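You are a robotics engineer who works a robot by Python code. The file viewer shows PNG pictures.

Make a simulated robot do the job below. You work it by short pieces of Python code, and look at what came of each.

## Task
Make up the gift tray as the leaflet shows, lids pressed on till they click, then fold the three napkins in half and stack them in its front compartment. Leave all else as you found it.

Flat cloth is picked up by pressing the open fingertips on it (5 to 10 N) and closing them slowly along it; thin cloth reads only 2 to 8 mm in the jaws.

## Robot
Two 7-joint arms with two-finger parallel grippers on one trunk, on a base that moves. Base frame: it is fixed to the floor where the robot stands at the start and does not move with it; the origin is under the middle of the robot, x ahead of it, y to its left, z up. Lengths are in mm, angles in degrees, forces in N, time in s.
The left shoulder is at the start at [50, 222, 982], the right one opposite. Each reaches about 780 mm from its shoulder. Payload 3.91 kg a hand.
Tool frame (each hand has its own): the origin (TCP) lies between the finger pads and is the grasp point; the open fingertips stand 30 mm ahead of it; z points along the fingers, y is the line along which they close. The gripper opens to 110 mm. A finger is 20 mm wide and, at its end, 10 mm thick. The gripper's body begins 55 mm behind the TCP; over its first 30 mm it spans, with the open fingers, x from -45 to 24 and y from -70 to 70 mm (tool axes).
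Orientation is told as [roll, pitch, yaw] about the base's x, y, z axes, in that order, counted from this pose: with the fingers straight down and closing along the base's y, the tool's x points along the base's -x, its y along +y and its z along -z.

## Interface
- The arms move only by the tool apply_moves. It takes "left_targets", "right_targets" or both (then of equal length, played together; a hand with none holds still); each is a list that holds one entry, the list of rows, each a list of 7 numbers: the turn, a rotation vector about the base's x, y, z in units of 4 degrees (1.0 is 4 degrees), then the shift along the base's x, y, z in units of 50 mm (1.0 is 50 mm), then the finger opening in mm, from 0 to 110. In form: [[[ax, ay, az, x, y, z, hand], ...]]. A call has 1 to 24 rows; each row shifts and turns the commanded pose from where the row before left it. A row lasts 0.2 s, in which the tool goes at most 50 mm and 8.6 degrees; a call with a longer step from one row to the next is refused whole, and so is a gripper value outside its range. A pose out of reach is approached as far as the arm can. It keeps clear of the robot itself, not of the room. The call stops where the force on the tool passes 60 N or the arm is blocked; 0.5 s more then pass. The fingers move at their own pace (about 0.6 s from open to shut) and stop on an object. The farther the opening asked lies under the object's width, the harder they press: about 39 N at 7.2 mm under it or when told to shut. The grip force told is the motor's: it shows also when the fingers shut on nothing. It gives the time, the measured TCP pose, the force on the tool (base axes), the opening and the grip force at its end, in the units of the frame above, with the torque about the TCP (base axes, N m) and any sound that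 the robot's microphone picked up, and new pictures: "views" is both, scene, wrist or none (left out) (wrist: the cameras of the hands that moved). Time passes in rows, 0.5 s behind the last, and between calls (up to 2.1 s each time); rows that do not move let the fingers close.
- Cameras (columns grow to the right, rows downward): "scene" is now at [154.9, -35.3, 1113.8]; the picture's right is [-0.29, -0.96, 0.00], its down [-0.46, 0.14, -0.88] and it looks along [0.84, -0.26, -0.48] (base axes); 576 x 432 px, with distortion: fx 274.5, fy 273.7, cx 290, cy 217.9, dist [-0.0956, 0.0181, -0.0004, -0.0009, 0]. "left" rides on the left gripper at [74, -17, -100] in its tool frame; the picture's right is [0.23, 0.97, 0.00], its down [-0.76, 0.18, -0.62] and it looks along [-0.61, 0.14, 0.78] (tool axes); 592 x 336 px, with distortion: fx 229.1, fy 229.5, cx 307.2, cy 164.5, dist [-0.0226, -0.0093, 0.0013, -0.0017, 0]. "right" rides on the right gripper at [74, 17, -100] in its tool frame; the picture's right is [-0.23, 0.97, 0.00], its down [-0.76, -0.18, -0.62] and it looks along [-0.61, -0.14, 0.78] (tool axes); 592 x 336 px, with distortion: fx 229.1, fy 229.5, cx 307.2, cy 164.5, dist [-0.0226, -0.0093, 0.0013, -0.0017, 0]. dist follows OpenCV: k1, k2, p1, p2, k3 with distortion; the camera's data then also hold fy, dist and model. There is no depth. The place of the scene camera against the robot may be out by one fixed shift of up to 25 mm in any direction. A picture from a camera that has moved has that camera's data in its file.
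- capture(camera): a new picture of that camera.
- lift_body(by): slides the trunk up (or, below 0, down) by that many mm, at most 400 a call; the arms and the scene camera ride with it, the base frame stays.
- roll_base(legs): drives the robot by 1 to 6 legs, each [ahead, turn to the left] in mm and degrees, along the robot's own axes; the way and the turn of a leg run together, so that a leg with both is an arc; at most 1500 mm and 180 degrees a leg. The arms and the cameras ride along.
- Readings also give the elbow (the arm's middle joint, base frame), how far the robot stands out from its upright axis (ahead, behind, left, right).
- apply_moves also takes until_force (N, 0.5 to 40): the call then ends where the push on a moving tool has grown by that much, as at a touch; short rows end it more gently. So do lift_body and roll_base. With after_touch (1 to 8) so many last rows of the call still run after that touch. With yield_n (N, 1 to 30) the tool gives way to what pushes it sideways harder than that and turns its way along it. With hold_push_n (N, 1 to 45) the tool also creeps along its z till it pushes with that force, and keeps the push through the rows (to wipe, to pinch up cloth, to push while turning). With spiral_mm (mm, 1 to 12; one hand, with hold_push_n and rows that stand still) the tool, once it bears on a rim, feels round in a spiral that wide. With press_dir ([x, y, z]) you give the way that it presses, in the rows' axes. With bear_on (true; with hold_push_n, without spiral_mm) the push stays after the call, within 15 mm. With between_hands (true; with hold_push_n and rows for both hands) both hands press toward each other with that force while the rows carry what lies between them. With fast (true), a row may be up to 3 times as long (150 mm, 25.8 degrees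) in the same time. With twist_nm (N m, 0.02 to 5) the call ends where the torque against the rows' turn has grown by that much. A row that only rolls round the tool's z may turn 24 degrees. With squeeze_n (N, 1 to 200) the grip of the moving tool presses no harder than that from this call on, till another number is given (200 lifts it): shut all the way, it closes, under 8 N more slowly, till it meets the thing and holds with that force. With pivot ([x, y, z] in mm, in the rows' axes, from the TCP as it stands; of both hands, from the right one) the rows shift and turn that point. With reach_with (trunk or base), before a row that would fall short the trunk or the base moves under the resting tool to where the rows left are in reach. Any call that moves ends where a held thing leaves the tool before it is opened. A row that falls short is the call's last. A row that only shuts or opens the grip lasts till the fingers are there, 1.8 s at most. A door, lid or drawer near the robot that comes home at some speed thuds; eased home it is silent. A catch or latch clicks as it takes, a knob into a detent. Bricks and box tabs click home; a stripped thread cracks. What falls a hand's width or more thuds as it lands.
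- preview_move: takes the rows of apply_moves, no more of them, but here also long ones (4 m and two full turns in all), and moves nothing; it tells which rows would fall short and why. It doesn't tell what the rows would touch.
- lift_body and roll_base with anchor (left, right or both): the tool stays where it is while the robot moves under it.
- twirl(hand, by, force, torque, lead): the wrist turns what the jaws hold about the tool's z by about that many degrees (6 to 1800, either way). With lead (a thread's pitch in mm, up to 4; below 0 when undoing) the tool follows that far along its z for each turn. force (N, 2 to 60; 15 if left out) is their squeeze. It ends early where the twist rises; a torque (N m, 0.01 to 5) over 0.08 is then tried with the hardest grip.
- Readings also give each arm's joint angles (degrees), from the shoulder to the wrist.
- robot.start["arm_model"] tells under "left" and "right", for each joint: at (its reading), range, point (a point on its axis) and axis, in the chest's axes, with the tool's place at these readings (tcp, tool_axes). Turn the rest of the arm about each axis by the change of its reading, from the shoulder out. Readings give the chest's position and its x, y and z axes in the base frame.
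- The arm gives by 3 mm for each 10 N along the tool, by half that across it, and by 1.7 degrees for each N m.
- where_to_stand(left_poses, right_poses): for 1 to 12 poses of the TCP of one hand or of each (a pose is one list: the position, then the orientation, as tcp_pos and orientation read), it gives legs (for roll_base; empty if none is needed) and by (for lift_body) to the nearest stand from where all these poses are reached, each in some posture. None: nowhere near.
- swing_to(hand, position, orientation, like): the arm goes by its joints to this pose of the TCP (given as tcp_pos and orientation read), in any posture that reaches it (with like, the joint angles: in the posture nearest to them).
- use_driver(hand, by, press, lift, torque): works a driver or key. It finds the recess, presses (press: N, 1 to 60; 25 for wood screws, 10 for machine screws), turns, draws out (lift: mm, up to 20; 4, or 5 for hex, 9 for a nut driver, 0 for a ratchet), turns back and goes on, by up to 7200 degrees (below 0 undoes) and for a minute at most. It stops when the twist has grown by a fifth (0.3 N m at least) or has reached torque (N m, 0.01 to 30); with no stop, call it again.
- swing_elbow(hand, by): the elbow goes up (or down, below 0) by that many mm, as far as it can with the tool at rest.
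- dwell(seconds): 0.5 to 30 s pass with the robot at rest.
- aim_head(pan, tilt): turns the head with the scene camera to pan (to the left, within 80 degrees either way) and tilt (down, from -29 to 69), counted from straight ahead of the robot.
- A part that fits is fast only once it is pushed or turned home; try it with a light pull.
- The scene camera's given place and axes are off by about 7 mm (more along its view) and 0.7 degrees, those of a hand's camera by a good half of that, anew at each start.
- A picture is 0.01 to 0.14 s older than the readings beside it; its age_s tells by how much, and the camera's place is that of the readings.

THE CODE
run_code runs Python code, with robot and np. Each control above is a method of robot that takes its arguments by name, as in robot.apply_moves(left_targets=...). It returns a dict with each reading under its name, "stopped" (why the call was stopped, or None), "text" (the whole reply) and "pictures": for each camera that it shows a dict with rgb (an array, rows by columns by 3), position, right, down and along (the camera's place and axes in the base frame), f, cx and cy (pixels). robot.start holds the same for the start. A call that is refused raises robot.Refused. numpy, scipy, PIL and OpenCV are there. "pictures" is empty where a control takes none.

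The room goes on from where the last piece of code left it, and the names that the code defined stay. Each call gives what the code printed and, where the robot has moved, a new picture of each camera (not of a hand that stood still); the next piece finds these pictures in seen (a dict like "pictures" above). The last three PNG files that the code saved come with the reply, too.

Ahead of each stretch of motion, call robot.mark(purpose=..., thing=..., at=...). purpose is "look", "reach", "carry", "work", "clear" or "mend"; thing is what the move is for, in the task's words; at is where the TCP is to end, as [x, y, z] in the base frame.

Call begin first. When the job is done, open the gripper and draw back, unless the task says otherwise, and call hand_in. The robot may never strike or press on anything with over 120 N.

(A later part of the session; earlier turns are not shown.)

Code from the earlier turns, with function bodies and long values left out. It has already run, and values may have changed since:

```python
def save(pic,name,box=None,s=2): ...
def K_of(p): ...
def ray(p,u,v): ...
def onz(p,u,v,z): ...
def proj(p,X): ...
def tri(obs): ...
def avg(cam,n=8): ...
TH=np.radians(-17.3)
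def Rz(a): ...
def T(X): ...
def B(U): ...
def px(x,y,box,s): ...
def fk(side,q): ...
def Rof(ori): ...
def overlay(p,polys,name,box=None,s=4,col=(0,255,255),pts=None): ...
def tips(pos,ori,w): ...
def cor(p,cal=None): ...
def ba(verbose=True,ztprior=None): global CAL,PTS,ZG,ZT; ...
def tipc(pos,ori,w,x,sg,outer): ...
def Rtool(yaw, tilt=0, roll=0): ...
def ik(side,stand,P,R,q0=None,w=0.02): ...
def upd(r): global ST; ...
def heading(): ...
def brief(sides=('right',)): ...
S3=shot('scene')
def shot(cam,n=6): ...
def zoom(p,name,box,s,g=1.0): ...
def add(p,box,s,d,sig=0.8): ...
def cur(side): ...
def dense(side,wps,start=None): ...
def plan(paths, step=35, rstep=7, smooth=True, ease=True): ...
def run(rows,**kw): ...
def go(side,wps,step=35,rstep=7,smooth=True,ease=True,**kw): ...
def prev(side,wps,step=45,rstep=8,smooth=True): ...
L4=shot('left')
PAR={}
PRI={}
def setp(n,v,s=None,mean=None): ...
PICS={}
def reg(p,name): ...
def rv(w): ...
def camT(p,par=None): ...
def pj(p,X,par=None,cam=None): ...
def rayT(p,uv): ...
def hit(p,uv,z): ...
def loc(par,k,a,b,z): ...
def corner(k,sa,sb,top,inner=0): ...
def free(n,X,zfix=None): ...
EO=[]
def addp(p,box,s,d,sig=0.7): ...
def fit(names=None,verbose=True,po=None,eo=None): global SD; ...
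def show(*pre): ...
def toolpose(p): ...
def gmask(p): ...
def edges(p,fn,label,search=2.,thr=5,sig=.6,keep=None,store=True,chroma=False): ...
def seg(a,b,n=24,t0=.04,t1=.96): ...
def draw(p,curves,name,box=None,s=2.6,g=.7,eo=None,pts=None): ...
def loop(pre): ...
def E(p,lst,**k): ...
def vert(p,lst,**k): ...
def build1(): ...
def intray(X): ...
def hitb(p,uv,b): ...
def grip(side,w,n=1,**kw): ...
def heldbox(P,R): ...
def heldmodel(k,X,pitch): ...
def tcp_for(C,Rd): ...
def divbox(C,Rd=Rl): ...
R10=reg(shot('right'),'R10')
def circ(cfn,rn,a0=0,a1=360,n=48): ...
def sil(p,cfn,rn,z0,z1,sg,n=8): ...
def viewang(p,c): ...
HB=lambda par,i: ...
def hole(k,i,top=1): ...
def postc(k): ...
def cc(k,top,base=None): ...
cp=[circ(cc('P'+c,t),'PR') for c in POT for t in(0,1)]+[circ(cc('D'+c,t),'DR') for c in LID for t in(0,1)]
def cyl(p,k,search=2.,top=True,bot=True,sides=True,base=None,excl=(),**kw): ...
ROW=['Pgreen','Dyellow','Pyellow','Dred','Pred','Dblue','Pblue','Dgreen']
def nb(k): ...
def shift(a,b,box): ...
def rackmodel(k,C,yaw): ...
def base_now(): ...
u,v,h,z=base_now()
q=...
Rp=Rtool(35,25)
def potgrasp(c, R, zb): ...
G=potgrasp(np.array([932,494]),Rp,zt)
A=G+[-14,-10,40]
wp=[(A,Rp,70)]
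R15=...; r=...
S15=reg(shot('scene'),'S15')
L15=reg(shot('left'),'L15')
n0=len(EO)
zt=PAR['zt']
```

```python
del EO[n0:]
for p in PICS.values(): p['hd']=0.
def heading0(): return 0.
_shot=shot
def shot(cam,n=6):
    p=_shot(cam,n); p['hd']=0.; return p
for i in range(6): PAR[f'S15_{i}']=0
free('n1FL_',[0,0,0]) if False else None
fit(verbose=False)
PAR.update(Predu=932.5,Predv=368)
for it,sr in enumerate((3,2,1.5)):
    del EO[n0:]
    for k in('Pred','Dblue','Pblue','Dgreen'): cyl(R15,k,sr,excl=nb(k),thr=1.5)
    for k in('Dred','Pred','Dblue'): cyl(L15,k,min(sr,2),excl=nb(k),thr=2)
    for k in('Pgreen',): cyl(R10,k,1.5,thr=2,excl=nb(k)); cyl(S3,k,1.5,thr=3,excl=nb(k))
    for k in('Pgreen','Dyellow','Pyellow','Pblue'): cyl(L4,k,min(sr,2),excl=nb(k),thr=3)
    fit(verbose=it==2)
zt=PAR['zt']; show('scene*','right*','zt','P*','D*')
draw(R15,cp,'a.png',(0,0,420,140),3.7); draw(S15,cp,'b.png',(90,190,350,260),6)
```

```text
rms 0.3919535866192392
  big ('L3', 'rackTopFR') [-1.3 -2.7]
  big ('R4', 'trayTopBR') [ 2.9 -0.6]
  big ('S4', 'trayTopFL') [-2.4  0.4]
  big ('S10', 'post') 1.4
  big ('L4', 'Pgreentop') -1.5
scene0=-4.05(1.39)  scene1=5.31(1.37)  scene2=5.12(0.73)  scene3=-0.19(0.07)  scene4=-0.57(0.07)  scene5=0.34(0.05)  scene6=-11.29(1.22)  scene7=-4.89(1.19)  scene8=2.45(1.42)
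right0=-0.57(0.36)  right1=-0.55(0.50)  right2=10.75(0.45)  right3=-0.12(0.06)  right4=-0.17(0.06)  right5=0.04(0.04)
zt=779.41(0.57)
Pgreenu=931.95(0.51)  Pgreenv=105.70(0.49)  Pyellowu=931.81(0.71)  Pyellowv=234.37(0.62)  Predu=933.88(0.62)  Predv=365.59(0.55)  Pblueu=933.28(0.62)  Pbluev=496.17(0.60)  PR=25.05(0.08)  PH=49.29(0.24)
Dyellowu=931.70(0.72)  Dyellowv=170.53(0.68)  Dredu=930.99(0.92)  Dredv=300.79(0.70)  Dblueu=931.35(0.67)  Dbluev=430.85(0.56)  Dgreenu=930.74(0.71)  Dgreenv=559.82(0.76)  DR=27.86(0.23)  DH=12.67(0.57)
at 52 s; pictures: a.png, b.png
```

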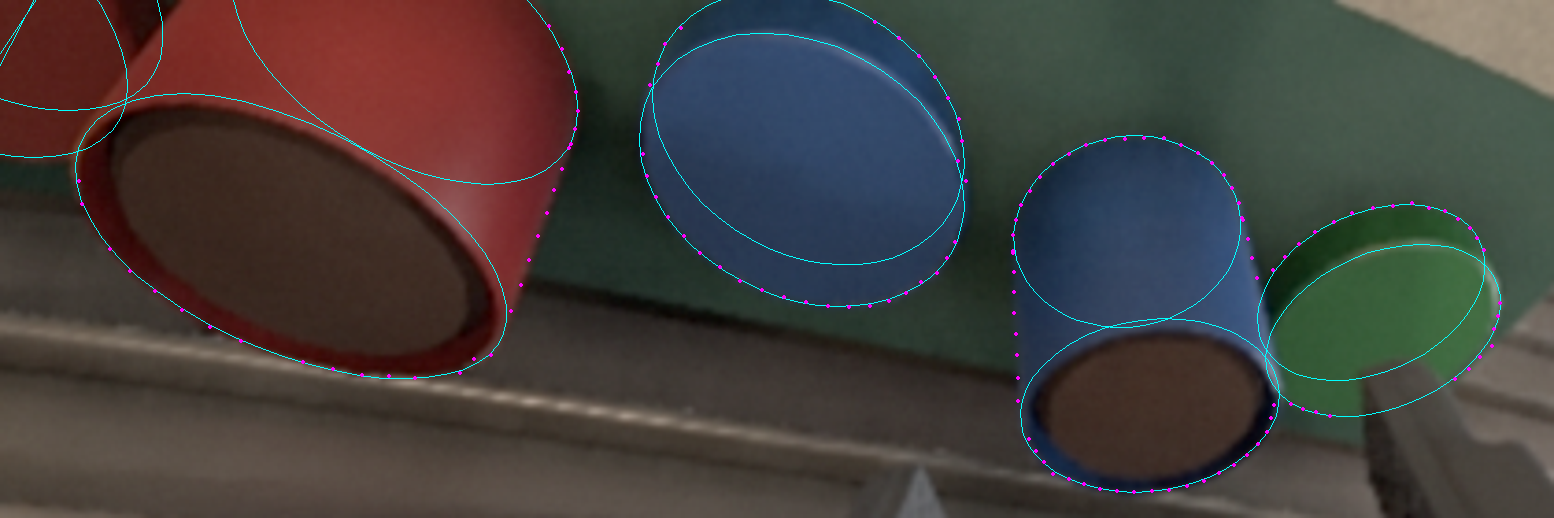

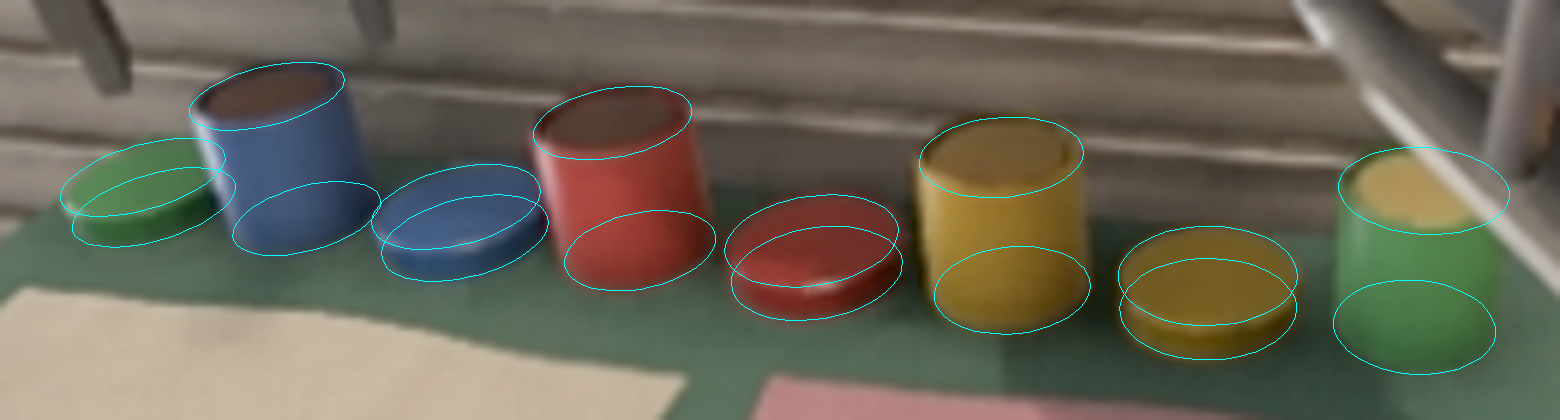

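```python
G=potgrasp(np.array([PAR['Pblueu'],PAR['Pbluev']]),Rp,zt); print(G)
robot.mark(purpose="reach",thing="blue pot",at=B(G).tolist())
r=go('right',[(G+[-5,-3,20],Rp,68),(G,Rp,66)],step=16); brief()
r=grip('right',0,squeeze_n=16); brief()
R16=reg(shot('right'),'R16'); draw(R16,cp,'a.png',(150,20,450,230),5)
```

```text
[925.6 490.8 842.6]
t 52.7 stopped None base [381.8  48.2] 54.5 chest [379.2  46.6 953.9]
  right tcp [925.8 490.3 843.3] ori [ -0.1 -25.   35.5] F [ 1.2 -1.1  0.2] M [0.1  0.24 0.28] w 66.3 g 0.0 
    q [ 100.   15.  -99.   43.  -98.   76. -131.] elbow [ 803.4  161.2 1000. ]
t 53.9 stopped None base [381.8  48.2] 54.5 chest [379.2  46.6 953.9]
  right tcp [925.9 490.3 843.1] ori [ -0.1 -25.1  35.5] F [ 1.1 -0.8  0.1] M [0.11 0.25 0.25] w 48.6 g 15.2 
    q [ 100.   15.  -99.   43.  -98.   76. -131.] elbow [ 803.4  161.2 1000. ]
  >> left_mean force: [0.1, 1.19, -0.92]
  >> right_mean force: [0.8, -1.35, 0.05]
at 54 s; pictures: scene, right, a.png
```

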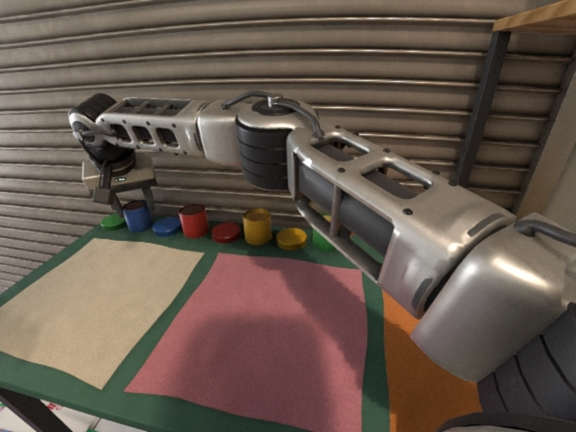

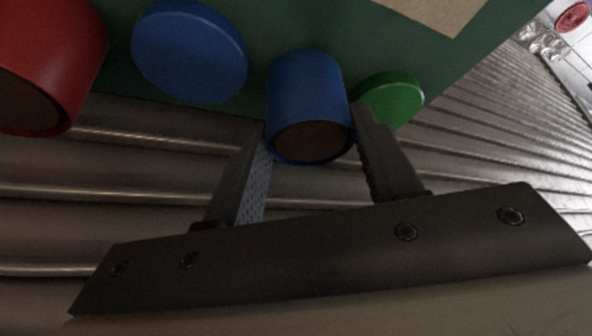

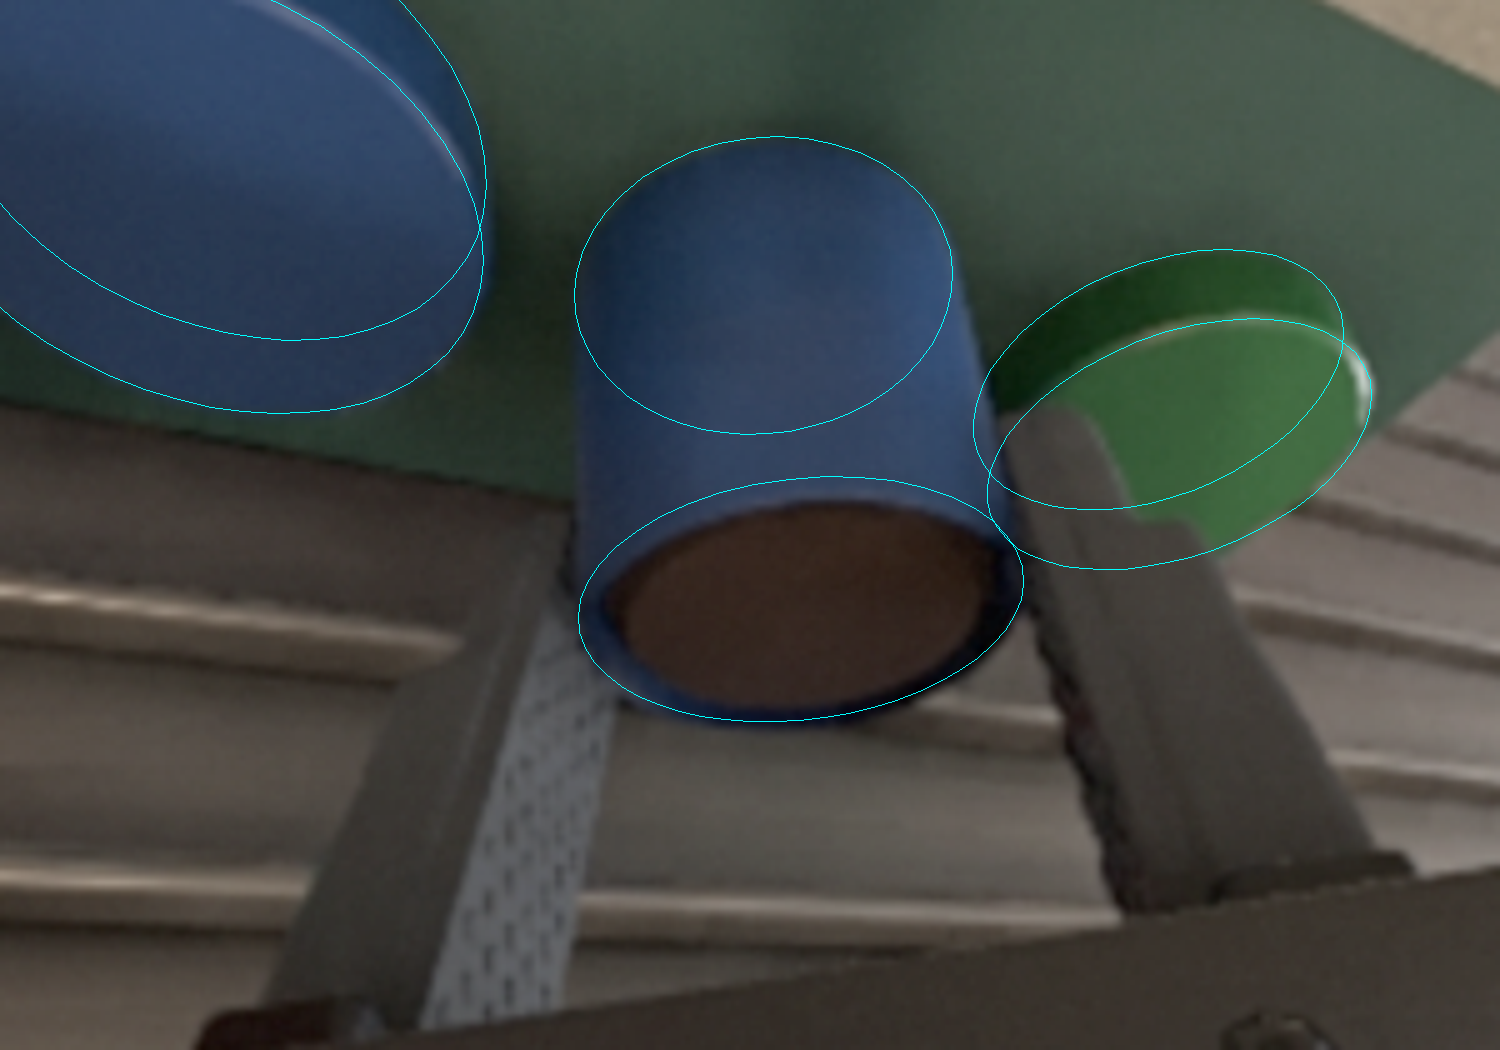

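```python
cyl(R16,'Dgreen',1.5,excl=['Pblue'],thr=1.5); cyl(R16,'Dblue',1.5,excl=['Pblue'],thr=1.5); cyl(R16,'Pblue',1.5,thr=1.5,excl=['Dgreen']); fit(verbose=False); zt=PAR['zt']
HELD={}
def hold(C,ax=(0,0,1.)):
    P,R=cur('right'); HELD['c']=R.T@(np.array(C)-P); HELD['a']=R.T@np.array(ax,float)
def heldnow():
    P,R=cur('right'); return P+R@HELD['c'],R@HELD['a']
def place(C,yaw,w=0,tilt=25):
    R=Rtool(yaw,tilt); a=R@HELD['a']; k=np.cross(a,[0,0,1.]); R=rv(np.degrees(k))@R
    return (np.array(C,float)-R@HELD['c'],R,w)
hold([PAR['Pblueu'],PAR['Pbluev'],zt]); print(HELD)
def H(i,z): return np.r_[hole('m',i)(PAR)[:2],zt+z]
robot.mark(purpose="carry",thing="blue pot",at=B(place(H(3,12),-42)[0]).tolist())
wp=[place([928,493,zt+22],35),place([880,450,zt+45],30),place([850,170,zt+50],12)]
print(prev('right',wp)['text'])
r=go('right',wp,step=30); brief(); print(ST['stands out'])
u,v,h,z=base_now()
for n,X in(('tcp',cur('right')[0]),('elbow',T(ST['right_elbow']))):
    print(n,[(Rz(np.radians(a))@(X-[u,v,0])+[u,v,0]).round() for a in(0,-14,-27)])
```

```text
{'c': array([18.4,  0.6, 61.7]), 'a': array([-0.4, -0. , -0.9])}
every row is in reach
t 57.2 stopped None base [381.8  48.2] 54.5 chest [379.2  46.6 953.4]
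  right tcp [841.2 168.1 894. ] ori [  0.  -24.9  11.7] F [ 1.2  0.7 -1.4] M [0.05 0.18 0.  ] w 48.3 g 14.4 
    q [120.  69. -98. 130. -93. 104. -80.] elbow [ 873.  -109.3 1014. ]
[440.0, 290.0, 420.0, 560.0]
tcp [array([841., 168., 894.]), array([857.,  53., 894.]), array([846., -55., 894.])]
elbow [array([ 873., -109., 1014.]), array([ 821., -224., 1014.]), array([ 748., -317., 1014.])]
at 57 s; pictures: scene, right
```

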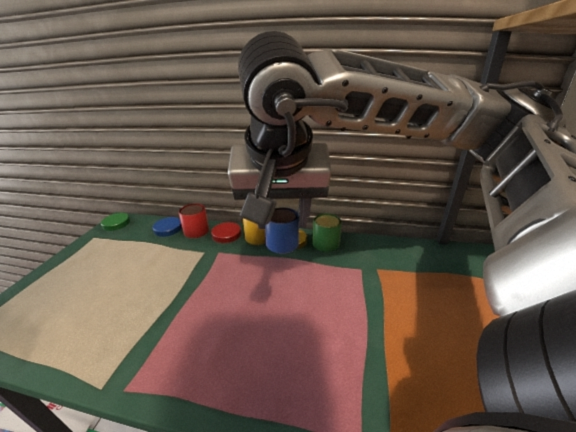

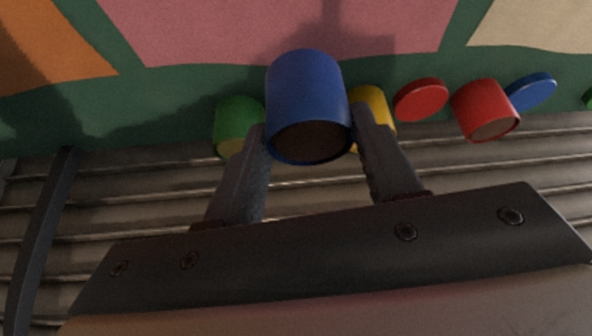

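```python
R17=reg(shot('right'),'R17');S17=reg(shot('scene'),'S17')
r=upd(robot.roll_base(legs=[[0,-27]])); brief()
r=upd(robot.aim_head(pan=-62,tilt=30))
wp=[place([885,-260,zt+55],-30),place([880,-430,zt+55],-40),place(H(3,53)+[12,8,0],-42),place(H(3,33),-42)]
print(prev('right',wp)['text'])
q=ST['right_joint angles']
for P,Rr,_ in wp:
    q,e,el=ik('right',base_now(),P,Rr,q); print(q.round(),round(e,1),el.round(),(P-190*Rr[:,2]).round())
```

```text
t 59.0 stopped None base [381.1  47.4] 27.3 chest [379.2  46.7 953.4]
  right tcp [845.8 -56.3 893.1] ori [ -0.1 -24.9 -15.6] F [ 0.7 -1.2 -1.1] M [0.26 0.02 0.09] w 48.3 g 15.0 
    q [120.  69. -98. 130. -93. 104. -80.] elbow [ 747.4 -318.1 1014. ]
every row is in reach
[ 121.  100.  -92.  123. -105.  111. -109.] 0.0 [ 636. -405.  935.] [ 807. -215. 1070.]
[ 119.  113.  -84.  104. -116.  109. -134.] 0.0 [ 577. -418.  907.] [ 811. -372. 1070.]
[ 118.  120.  -77.   98. -118.  108. -147.] 0.0 [ 541. -420.  895.] [ 770. -444. 1068.]
[ 118.  124.  -80.   99. -119.  105. -148.] 0.0 [ 523. -418.  884.] [ 758. -452. 1048.]
at 60 s; pictures: scene, right, left
```

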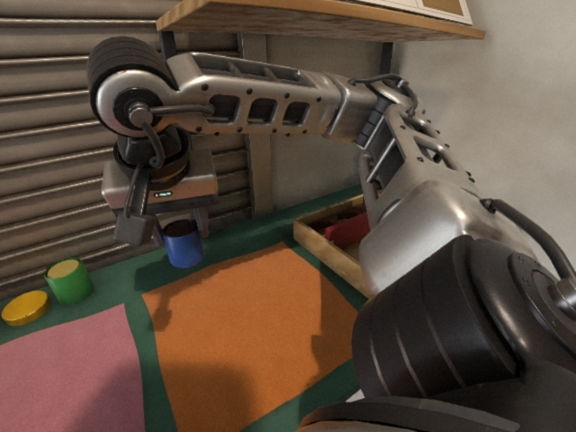

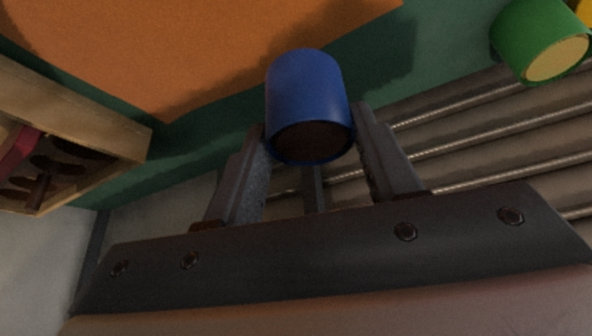

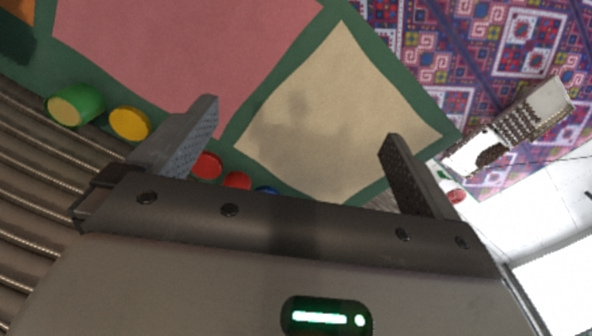

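```python
r=go('right',wp[:2],step=32); brief()
if not r['stopped'] and T(ST['right_elbow'])[2]>900:
    r=go('right',wp[2:],step=20); brief()
    R18=reg(shot('right'),'R18');S18=reg(shot('scene'),'S18')
    C,a=heldnow(); print(C-H(3,0),a)
    def hcyl(k,C,a,kind='P',sc=1.5,sa=1.5):
        for n,v in zip('uvz',C): setp(k+n,v,sc)
        setp(k+'a',np.degrees(a[0]),sa); setp(k+'b',np.degrees(a[1]),sa)
    def hR(par,k): return rv(np.array([-par[k+'b'],par[k+'a'],0]))
    def hC(par,k): return np.array([par[k+'u'],par[k+'v'],par[k+'z']])
    def hcirc(k,top,a0=0,a1=360,n=48,dr=0):
        t=np.radians(np.linspace(a0,a1,n)); U=np.c_[np.cos(t),np.sin(t),0*t]
        return lambda par:hC(par,k)+((par[k[0]+'R']+dr)*U+[0,0,top*par[k[0]+'H']])@hR(par,k).T
    def hsil(p,k,sg,f0=.1,f1=.7,n=8):
        d=camT(p)[0][:2]-hC(PAR,k)[:2]; a=np.arctan2(d[1],d[0])+sg*np.arccos(PAR[k[0]+'R']/np.linalg.norm(d)); f=np.linspace(f0,f1,n)
        return lambda par:hC(par,k)+np.c_[par[k[0]+'R']*np.cos(a)+0*f,par[k[0]+'R']*np.sin(a)+0*f,f*par[k[0]+'H']]@hR(par,k).T
    hcyl('Ph18',C,a)
    cv4=[hcirc('Ph18',0),hcirc('Ph18',1)]+[circ(hole('m',i),'hR') for i in range(4)]+[circ(postc('m'),'pR')]+loop('trayTop')+loop('trayIn')
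    draw(R18,cv4,'a.png',(130,0,530,230),3.8); draw(S18,cv4,'b.png',(200,100,440,280),6)
```

```text
t 63.3 stopped None base [381.1  47.4] 27.3 chest [379.2  46.6 956.2]
  right tcp [ 872.  -424.7  898.3] ori [ -0.1 -25.  -40.1] F [ 0.6  0.5 -2. ] M [ 0.07  0.12 -0.02] w 48.3 g 15.2 
    q [ 100.  115.  -73.  104. -109.  101. -131.] elbow [ 556.5 -424.7  944. ]
t 65.1 stopped None base [381.1  47.4] 27.3 chest [379.2  46.5 953.2]
  right tcp [ 819.  -505.7  876.2] ori [ -0.2 -25.2 -42. ] F [ 0.5 -1.   0.3] M [0.22 0.14 0.18] w 48.3 g 15.0 
    q [  99.  127.  -74.   99. -108.   94. -144.] elbow [ 496.4 -423.5  932. ]
[ 0.8  0.4 33.1] [-0.  0.  1.]
at 65 s; pictures: scene, right, a.png, b.png
```

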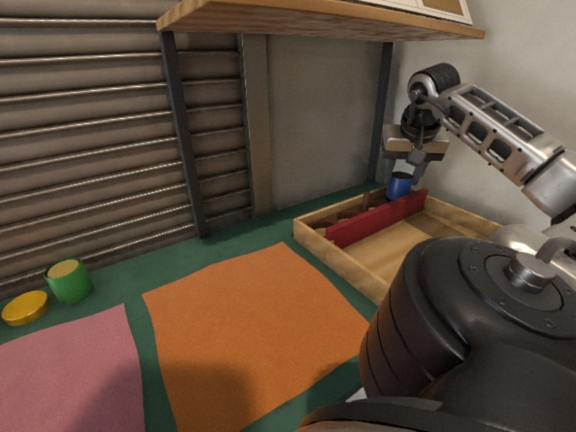

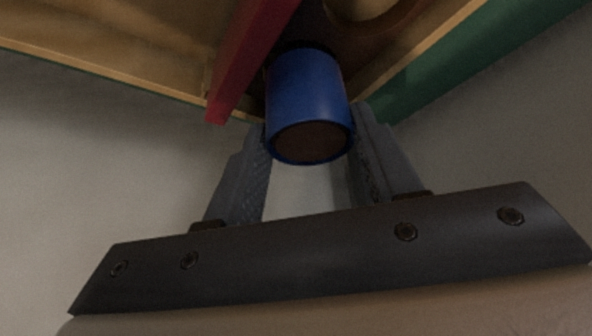

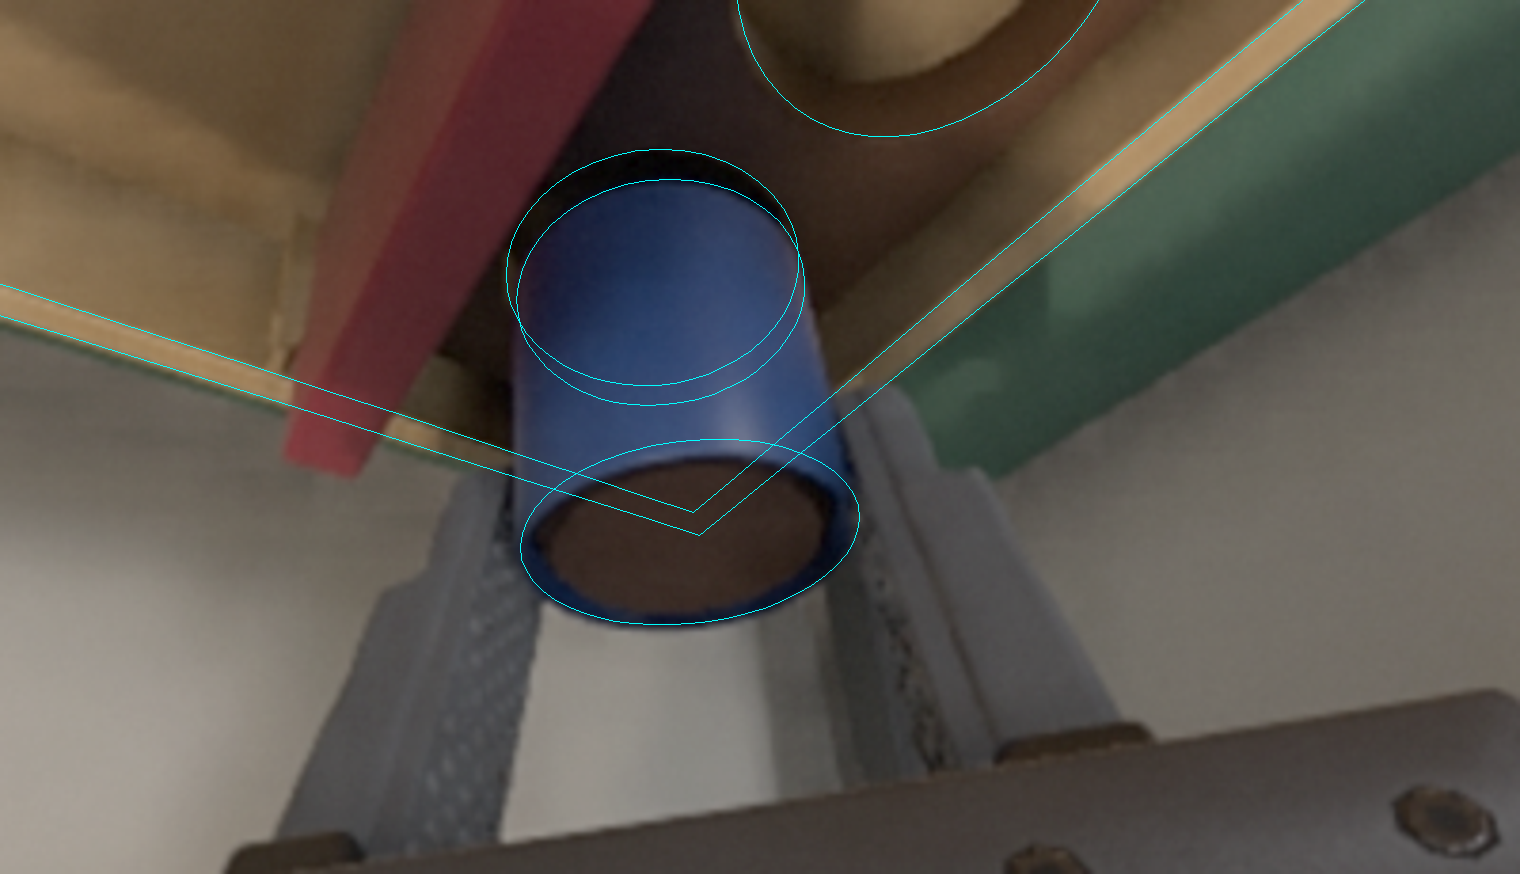

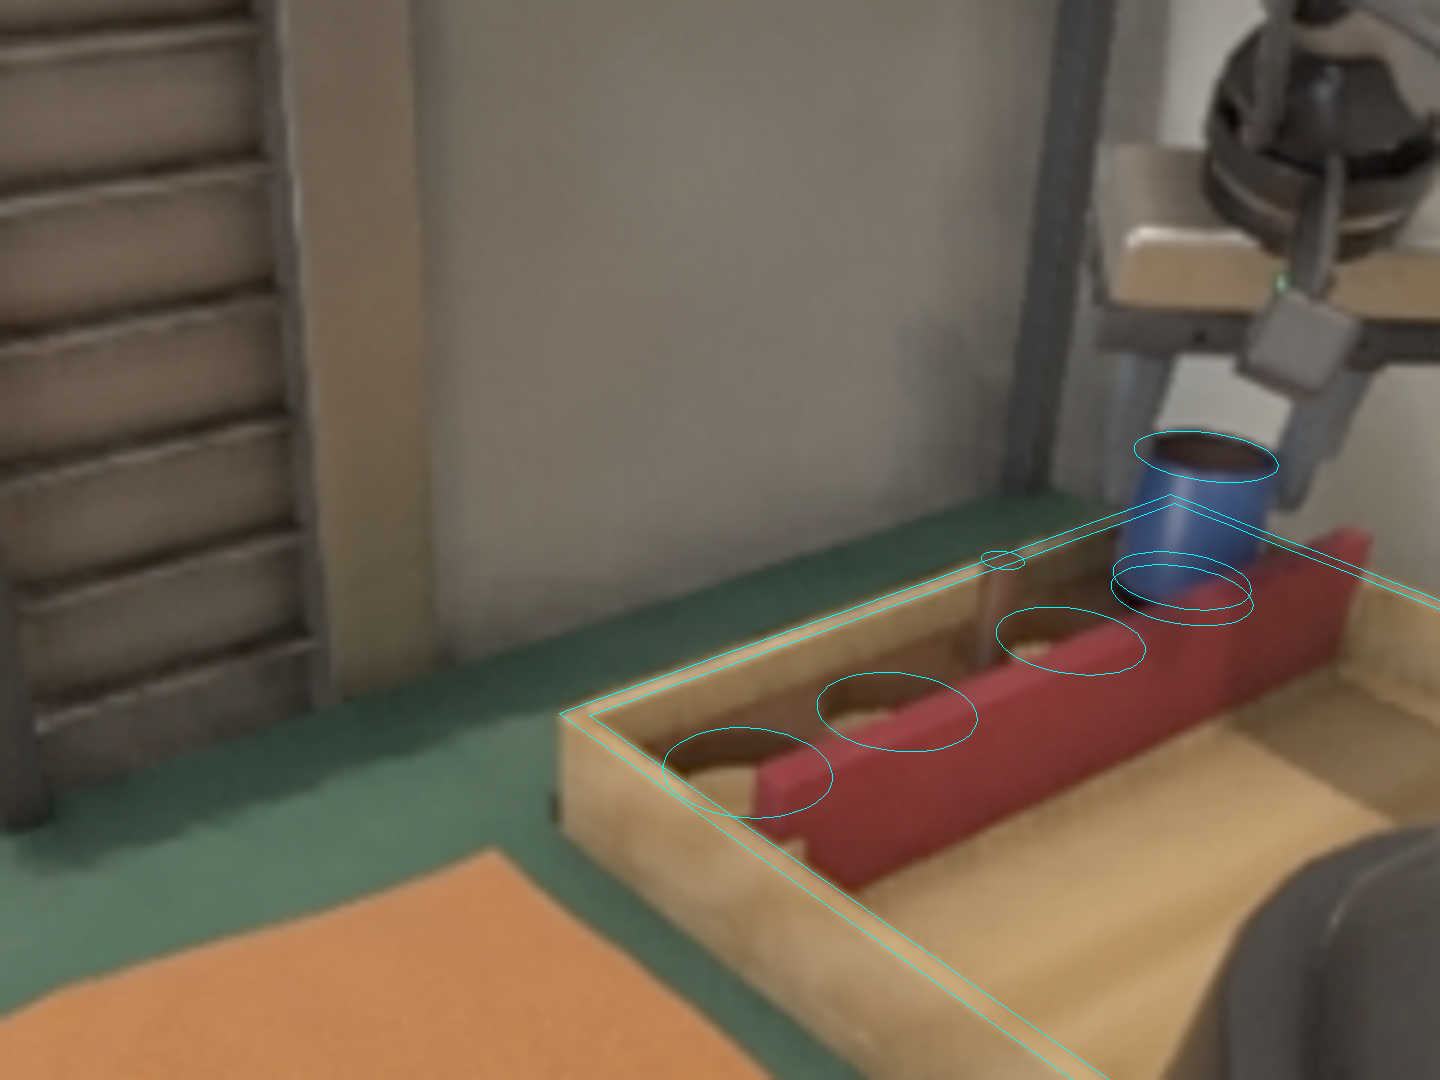

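```python
def hover_fit(p,k,i,others=()):
    C,a=heldnow(); hcyl(k,C,a,sc=.7,sa=.7); PRI[k+'z']=(C[2],.4); va=viewang(p,C); p['mask']=None; del p['mask']
    n0=len(EO)
    for it in range(2):
        del EO[n0:]
        edges(p,hcirc(k,0,va-75,va+75,20),k+'bot',search=1.5,thr=1.5); edges(p,hcirc(k,1,va+110,va+250,16),k+'top',search=1.5,thr=1.5)
        for sg in(1,-1): edges(p,hsil(p,k,sg,.05,.55),k+'sil',search=1.5,thr=1.5)
        edges(p,circ(hole('m',i),'hR',va-55,va+55,20),'mhole',search=1.5,thr=1)
        for j in others: edges(p,circ(hole('m',j),'hR',-120,60,24),'mhole',search=1.5,thr=1.5)
        E(p,'trayTop:BLBR trayIn:BLBR',search=1.5,thr=2,keep=lambda x,y:x>372)
        fit(verbose=False)
    Cn=hC(PAR,k); an=hR(PAR,k)[:,2]; print('moved by fit',np.round(Cn-C,2),'tilt',PAR[k+'a'],PAR[k+'b'],'off hole',np.round(Cn-H(i,0),2))
    hold(Cn,an); PRI[k+'a']=(PAR[k+'a'],.7)
hover_fit(R18,'Ph18',3,(2,)); zt=PAR['zt']; show('mu mv mz my hR PR PH zt')
draw(R18,cv4,'a.png',(230,0,400,180),6)
robot.mark(purpose="carry",thing="blue pot",at=B(place(H(3,12),-42)[0]).tolist())
r=go('right',[place(H(3,29.5),-42),place(H(3,10),-42)],step=3,rstep=1,until_force=5,ease=False,smooth=False); brief()
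C,a=heldnow(); print(C-H(3,0),a)
```

```text
moved by fit [0.1 0.  0.2] tilt -0.4329124025903565 0.0696681489460978 off hole [ 1.1  0.6 33.4]
zt=778.92(0.41)  hR=25.89(0.06)  PR=25.11(0.07)  PH=49.45(0.19)  mu=825.47(0.38)  mv=-405.42(0.31)  mz=791.40(0.52)  my=-0.03(0.13)
t 67.5 stopped stopped in row 8 (right hand): the force on the tool changed by as much as was asked; the commanded pose now lies on the row's line, as far along as the tool got base [381.1  47.4] 27.3 chest [379.2  46.6 953.9]
  right tcp [ 817.9 -506.4  854.9] ori [ -0.2 -25.1 -41.9] F [ 0.8 -1.1  0.4] M [0.34 0.08 0.12] w 48.3 g 14.8 
    q [ 101.  128.  -79.  100. -109.   91. -143.] elbow [ 489.8 -422.5  925. ]
[-0.1 -0.  12.6] [-0.  0.  1.]
at 68 s; pictures: scene, right, a.png
```

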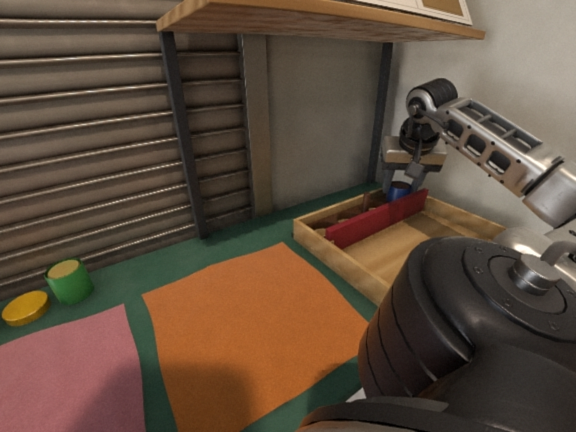

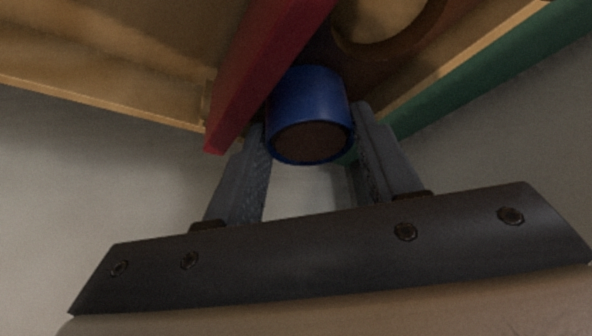

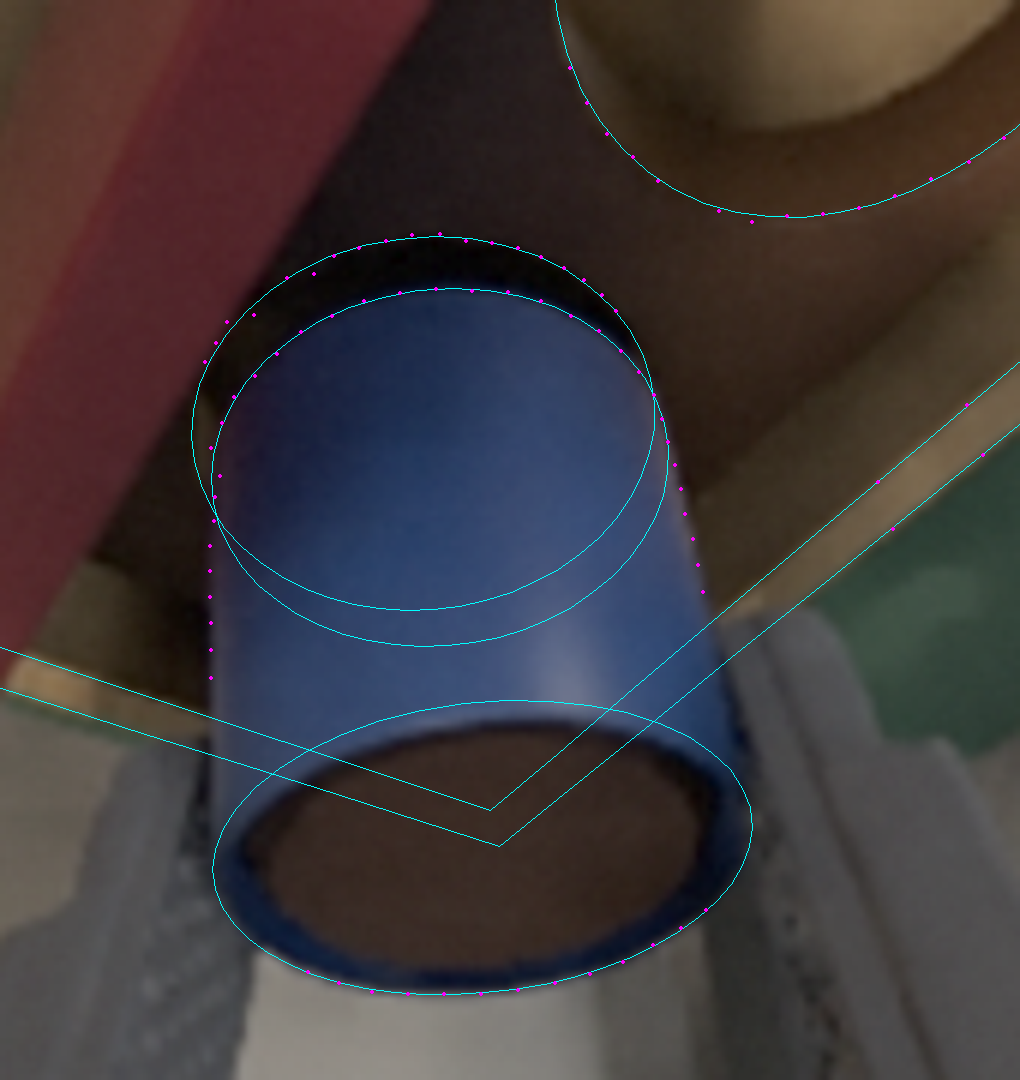

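```python
SEAT={'blue':heldnow()[0]}
def release_and_go(w,nxt,thing_prev,thing,Gnext,up=32,step=34):
    P,R=cur('right')
    robot.mark(purpose="clear",thing=thing_prev,at=B(P+[0,0,up]).tolist())
    r=grip('right',w); 
    wp=[(P+[0,0,up-10],R,w),(P+[2,14,up],R,w)]+nxt
    t=prev('right',wp)['text']; print(t)
    if t!='every row is in reach': return None
    robot.mark(purpose="reach",thing=thing,at=B(Gnext).tolist())
    r=go('right',wp,step=step); brief(); return r
def pregrasp(G,R,back=17,up=40):
    z=R[:,2]; return G-back*np.r_[z[:2]/np.linalg.norm(z[:2]),0]+[0,0,up]
Rp=Rtool(-12,25); G=potgrasp(np.array([PAR['Pgreenu'],PAR['Pgreenv']]),Rp,zt); A=pregrasp(G,Rp)
r=release_and_go(55,[((860,-250,888),Rtool(-30,25),62),(A,Rp,68)],"blue pot","green pot",G)
R19=reg(shot('right'),'R19');S19=reg(shot('scene'),'S19')
def refit_row(p,ks,present):
    n0=len(EO)
    for sr in(2.5,1.5):
        del EO[n0:]
        for k in ks: cyl(p,k,sr,excl=[e for e in nb(k) if e in present],thr=1.5)
        fit(verbose=False)
    print({k:(round(PAR[k+'u'],1),round(PAR[k+'v'],1)) for k in ks})
PRES=[k for k in ROW if k!='Pblue']
refit_row(R19,['Pgreen','Dyellow','Pyellow'],PRES); zt=PAR['zt']
draw(R19,cp,'a.png',(200,0,592,200),3.8)
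```

```text
every row is in reach
t 72.9 stopped None base [381.1  47.3] 27.3 chest [379.1  46.4 953.9]
  right tcp [906.1 111.6 882.2] ori [ -0.2 -25.  -11.6] F [ 1.3 -1.6 -1. ] M [0.2  0.08 0.17] w 67.3 g 0.0 
    q [ 104.   36.  -89.  100. -102.  102.  -81.] elbow [ 816.7 -157.2 1015. ]
{'Pgreen': (np.float64(932.3), np.float64(105.4)), 'Dyellow': (np.float64(931.3), np.float64(170.1)), 'Pyellow': (np.float64(932.9), np.float64(235.6))}
at 73 s; pictures: scene, right, a.png
```

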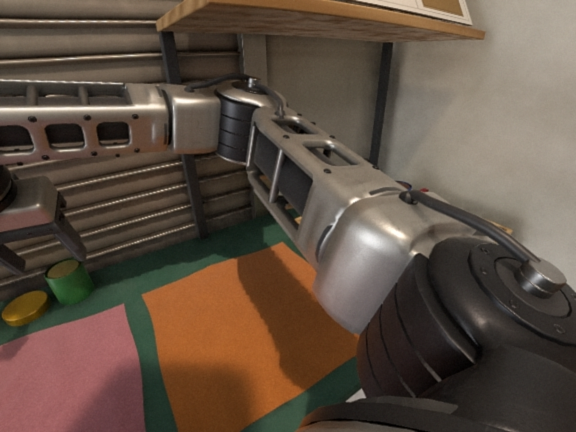

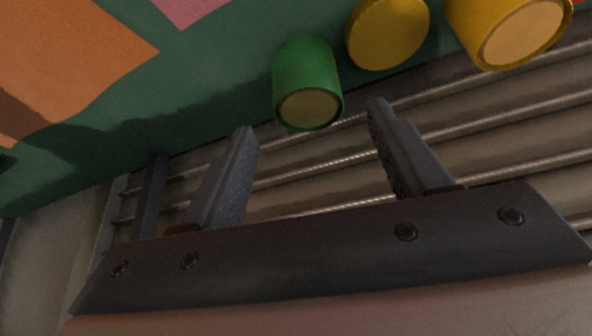

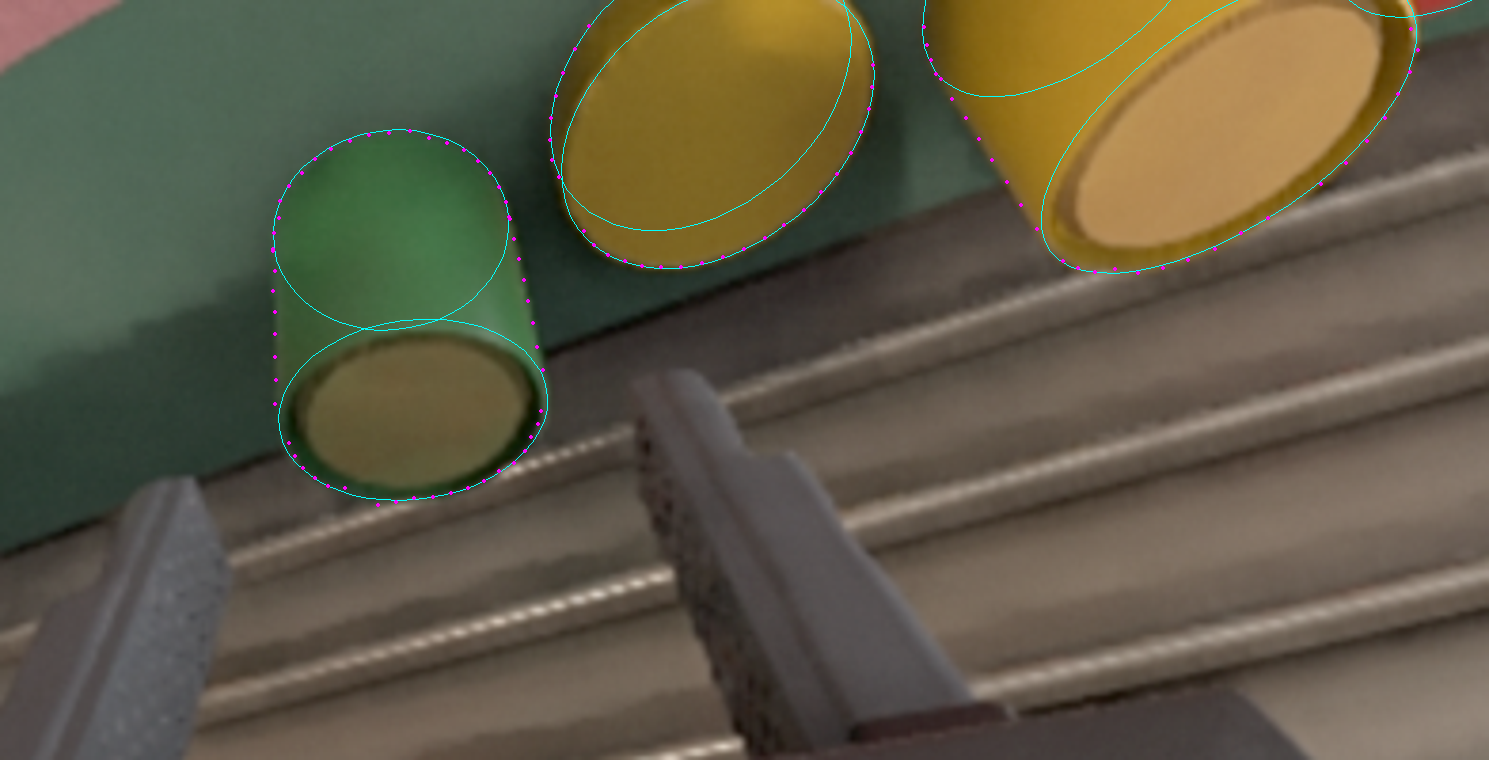

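```python
def pick_pot(col,Rp):
    k='P'+col; c=np.array([PAR[k+'u'],PAR[k+'v']]); G=potgrasp(c,Rp,zt)
    robot.mark(purpose="reach",thing=col+" pot",at=B(G).tolist())
    r=go('right',[(pregrasp(G,Rp,6,20),Rp,67),(G,Rp,66)],step=16)
    if r['stopped']: brief(); return False
    r=grip('right',0,squeeze_n=16); brief()
    # the jaws centre the pot along their closing line
    P,R=cur('right'); C=np.r_[c,zt]; off=(C-P)@R[:,1]; print('lateral',round(off,2)); hold(C-R[:,1]*(off-.5)*.7); PRES.remove(k)
    return 46<ST['right_width']<51
if pick_pot('green',Rp):
    robot.mark(purpose="carry",thing="green pot",at=B(place(H(2,12),-42)[0]).tolist())
    wp=[place([927,100,zt+22],-12),place([900,30,zt+52],-16),place([885,-290,zt+54],-34),place([876,-425,zt+54],-41),place(H(2,52)+[12,3,0],-42),place(H(2,33),-42)]
    t=prev('right',wp)['text']; print(t)
    r=go('right',wp,step=30); brief()
    R20=reg(shot('right'),'R20'); hover_fit(R20,'Ph20',2,(1,)); zt=PAR['zt']
    hv=[circ(hole('m',i),'hR') for i in range(4)]+[circ(postc('m'),'pR')]+loop('trayTop')+loop('trayIn')
    draw(R20,[hcirc('Ph20',0),hcirc('Ph20',1)]+hv,'a.png',(180,0,460,190),5)
```

```text
t 75.3 stopped None base [381.1  47.4] 27.3 chest [379.2  46.6 953.9]
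  right tcp [923.3 106.9 842.3] ori [  0.  -24.7 -12. ] F [ 0.1 -1.6 -0.2] M [0.38 0.   0.25] w 48.3 g 14.9 
    q [ 100.   38.  -91.   99. -106.   98.  -82.] elbow [ 818.5 -163.   995. ]
  >> left_mean force: [3.1, 0.19, -0.02]
  >> right_mean force: [-0.38, -1.66, -0.08]
lateral 0.45
every row is in reach
t 80.1 stopped None base [381.1  47.4] 27.3 chest [379.2  46.5 950.7]
  right tcp [ 818.1 -443.1  874.8] ori [ -0.1 -24.8 -42. ] F [ 0.1 -1.4 -1.2] M [ 0.32 -0.05  0.18] w 48.3 g 14.5 
    q [  96.  127.  -73.  111. -106.   96. -131.] elbow [ 494.5 -424.1  938. ]
moved by fit [ 0.4 -0.3  0.3] tilt -0.10584013860923785 -0.05427576964947422 off hole [ 0.3 -0.8 32.8]
at 80 s; pictures: scene, right, a.png
```

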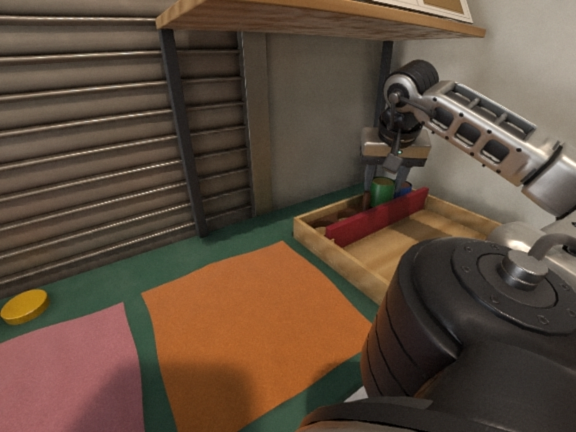

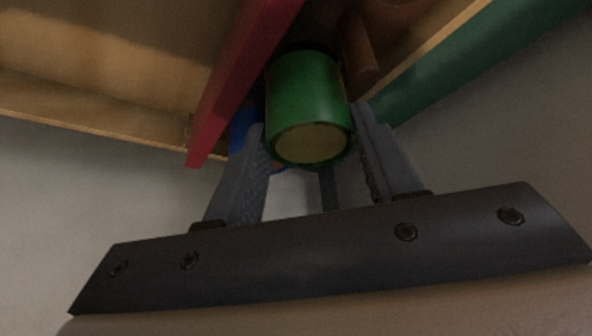

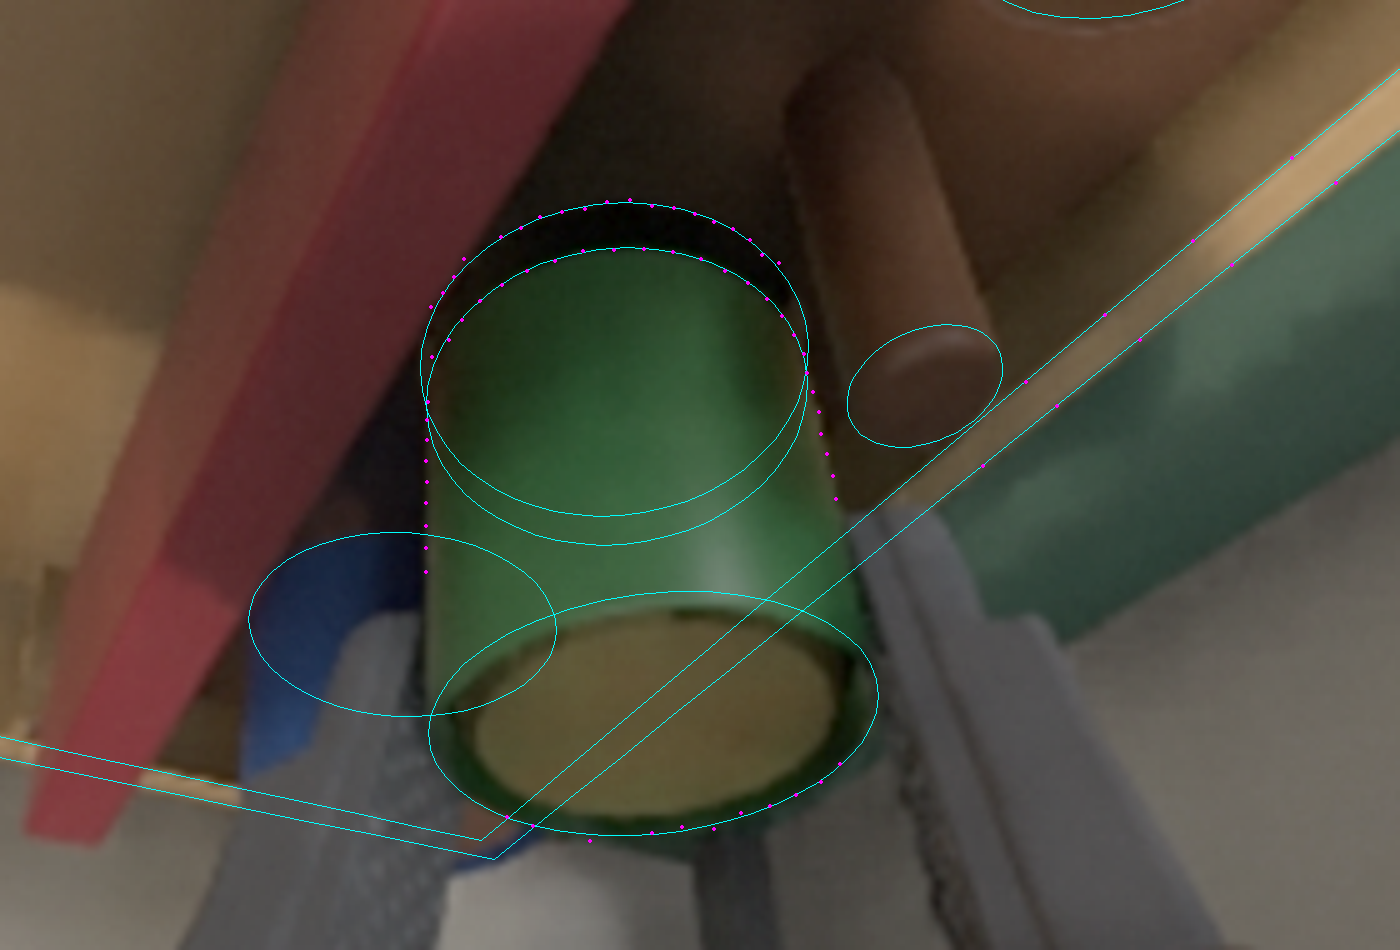

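```python
def seat_pot(col,i):
    robot.mark(purpose="carry",thing=col+" pot",at=B(place(H(i,12),-42)[0]).tolist())
    r=go('right',[place(H(i,29.5),-42),place(H(i,10.5),-42)],step=3,rstep=1,until_force=5,ease=False,smooth=False); brief()
    C,a=heldnow(); print('seat',C-H(i,0),np.degrees(a[:2])); SEAT[col]=C
    return C[2]-zt<14.5
if seat_pot('green',2):
    Rp=Rtool(10,25); G=potgrasp(np.array([PAR['Pyellowu'],PAR['Pyellowv']]),Rp,zt); A=pregrasp(G,Rp)
    r=release_and_go(55,[((860,-200,888),Rtool(-25,25),62),(A,Rp,68)],"green pot","yellow pot",G)
    R21=reg(shot('right'),'R21'); refit_row(R21,['Dyellow','Pyellow','Dred','Pred'],PRES); zt=PAR['zt']
    draw(R21,cp,'a.png',(100,0,592,200),3)
```

```text
t 82.1 stopped None base [381.1  47.4] 27.3 chest [379.1  46.6 950.7]
  right tcp [ 818.5 -442.2  854.2] ori [ -0.1 -24.8 -42. ] F [ 1.2 -1.7  1.9] M [0.32 0.12 0.15] w 48.3 g 14.9 
    q [  96.  128.  -77.  113. -107.   93. -130.] elbow [ 487.9 -423.1  936. ]
seat [ 0.8  0.1 12.5] [-0.1 -0.1]
every row is in reach
t 87.5 stopped None base [381.1  47.4] 27.3 chest [379.2  46.6 953.9]
  right tcp [906.9 231.8 881.8] ori [  0.2 -24.9  10. ] F [-0.1 -2.2 -0.5] M [ 0.3  -0.12  0.28] w 67.3 g 0.0 
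    q [  98.   19.  -83.   82. -108.   96. -102.] elbow [814.4 -65.8 999. ]
{'Dyellow': (np.float64(931.6), np.float64(170.5)), 'Pyellow': (np.float64(932.9), np.float64(235.6)), 'Dred': (np.float64(931.9), np.float64(300.2)), 'Pred': (np.float64(933.4), np.float64(366.1))}
at 88 s; pictures: scene, right, a.png
```

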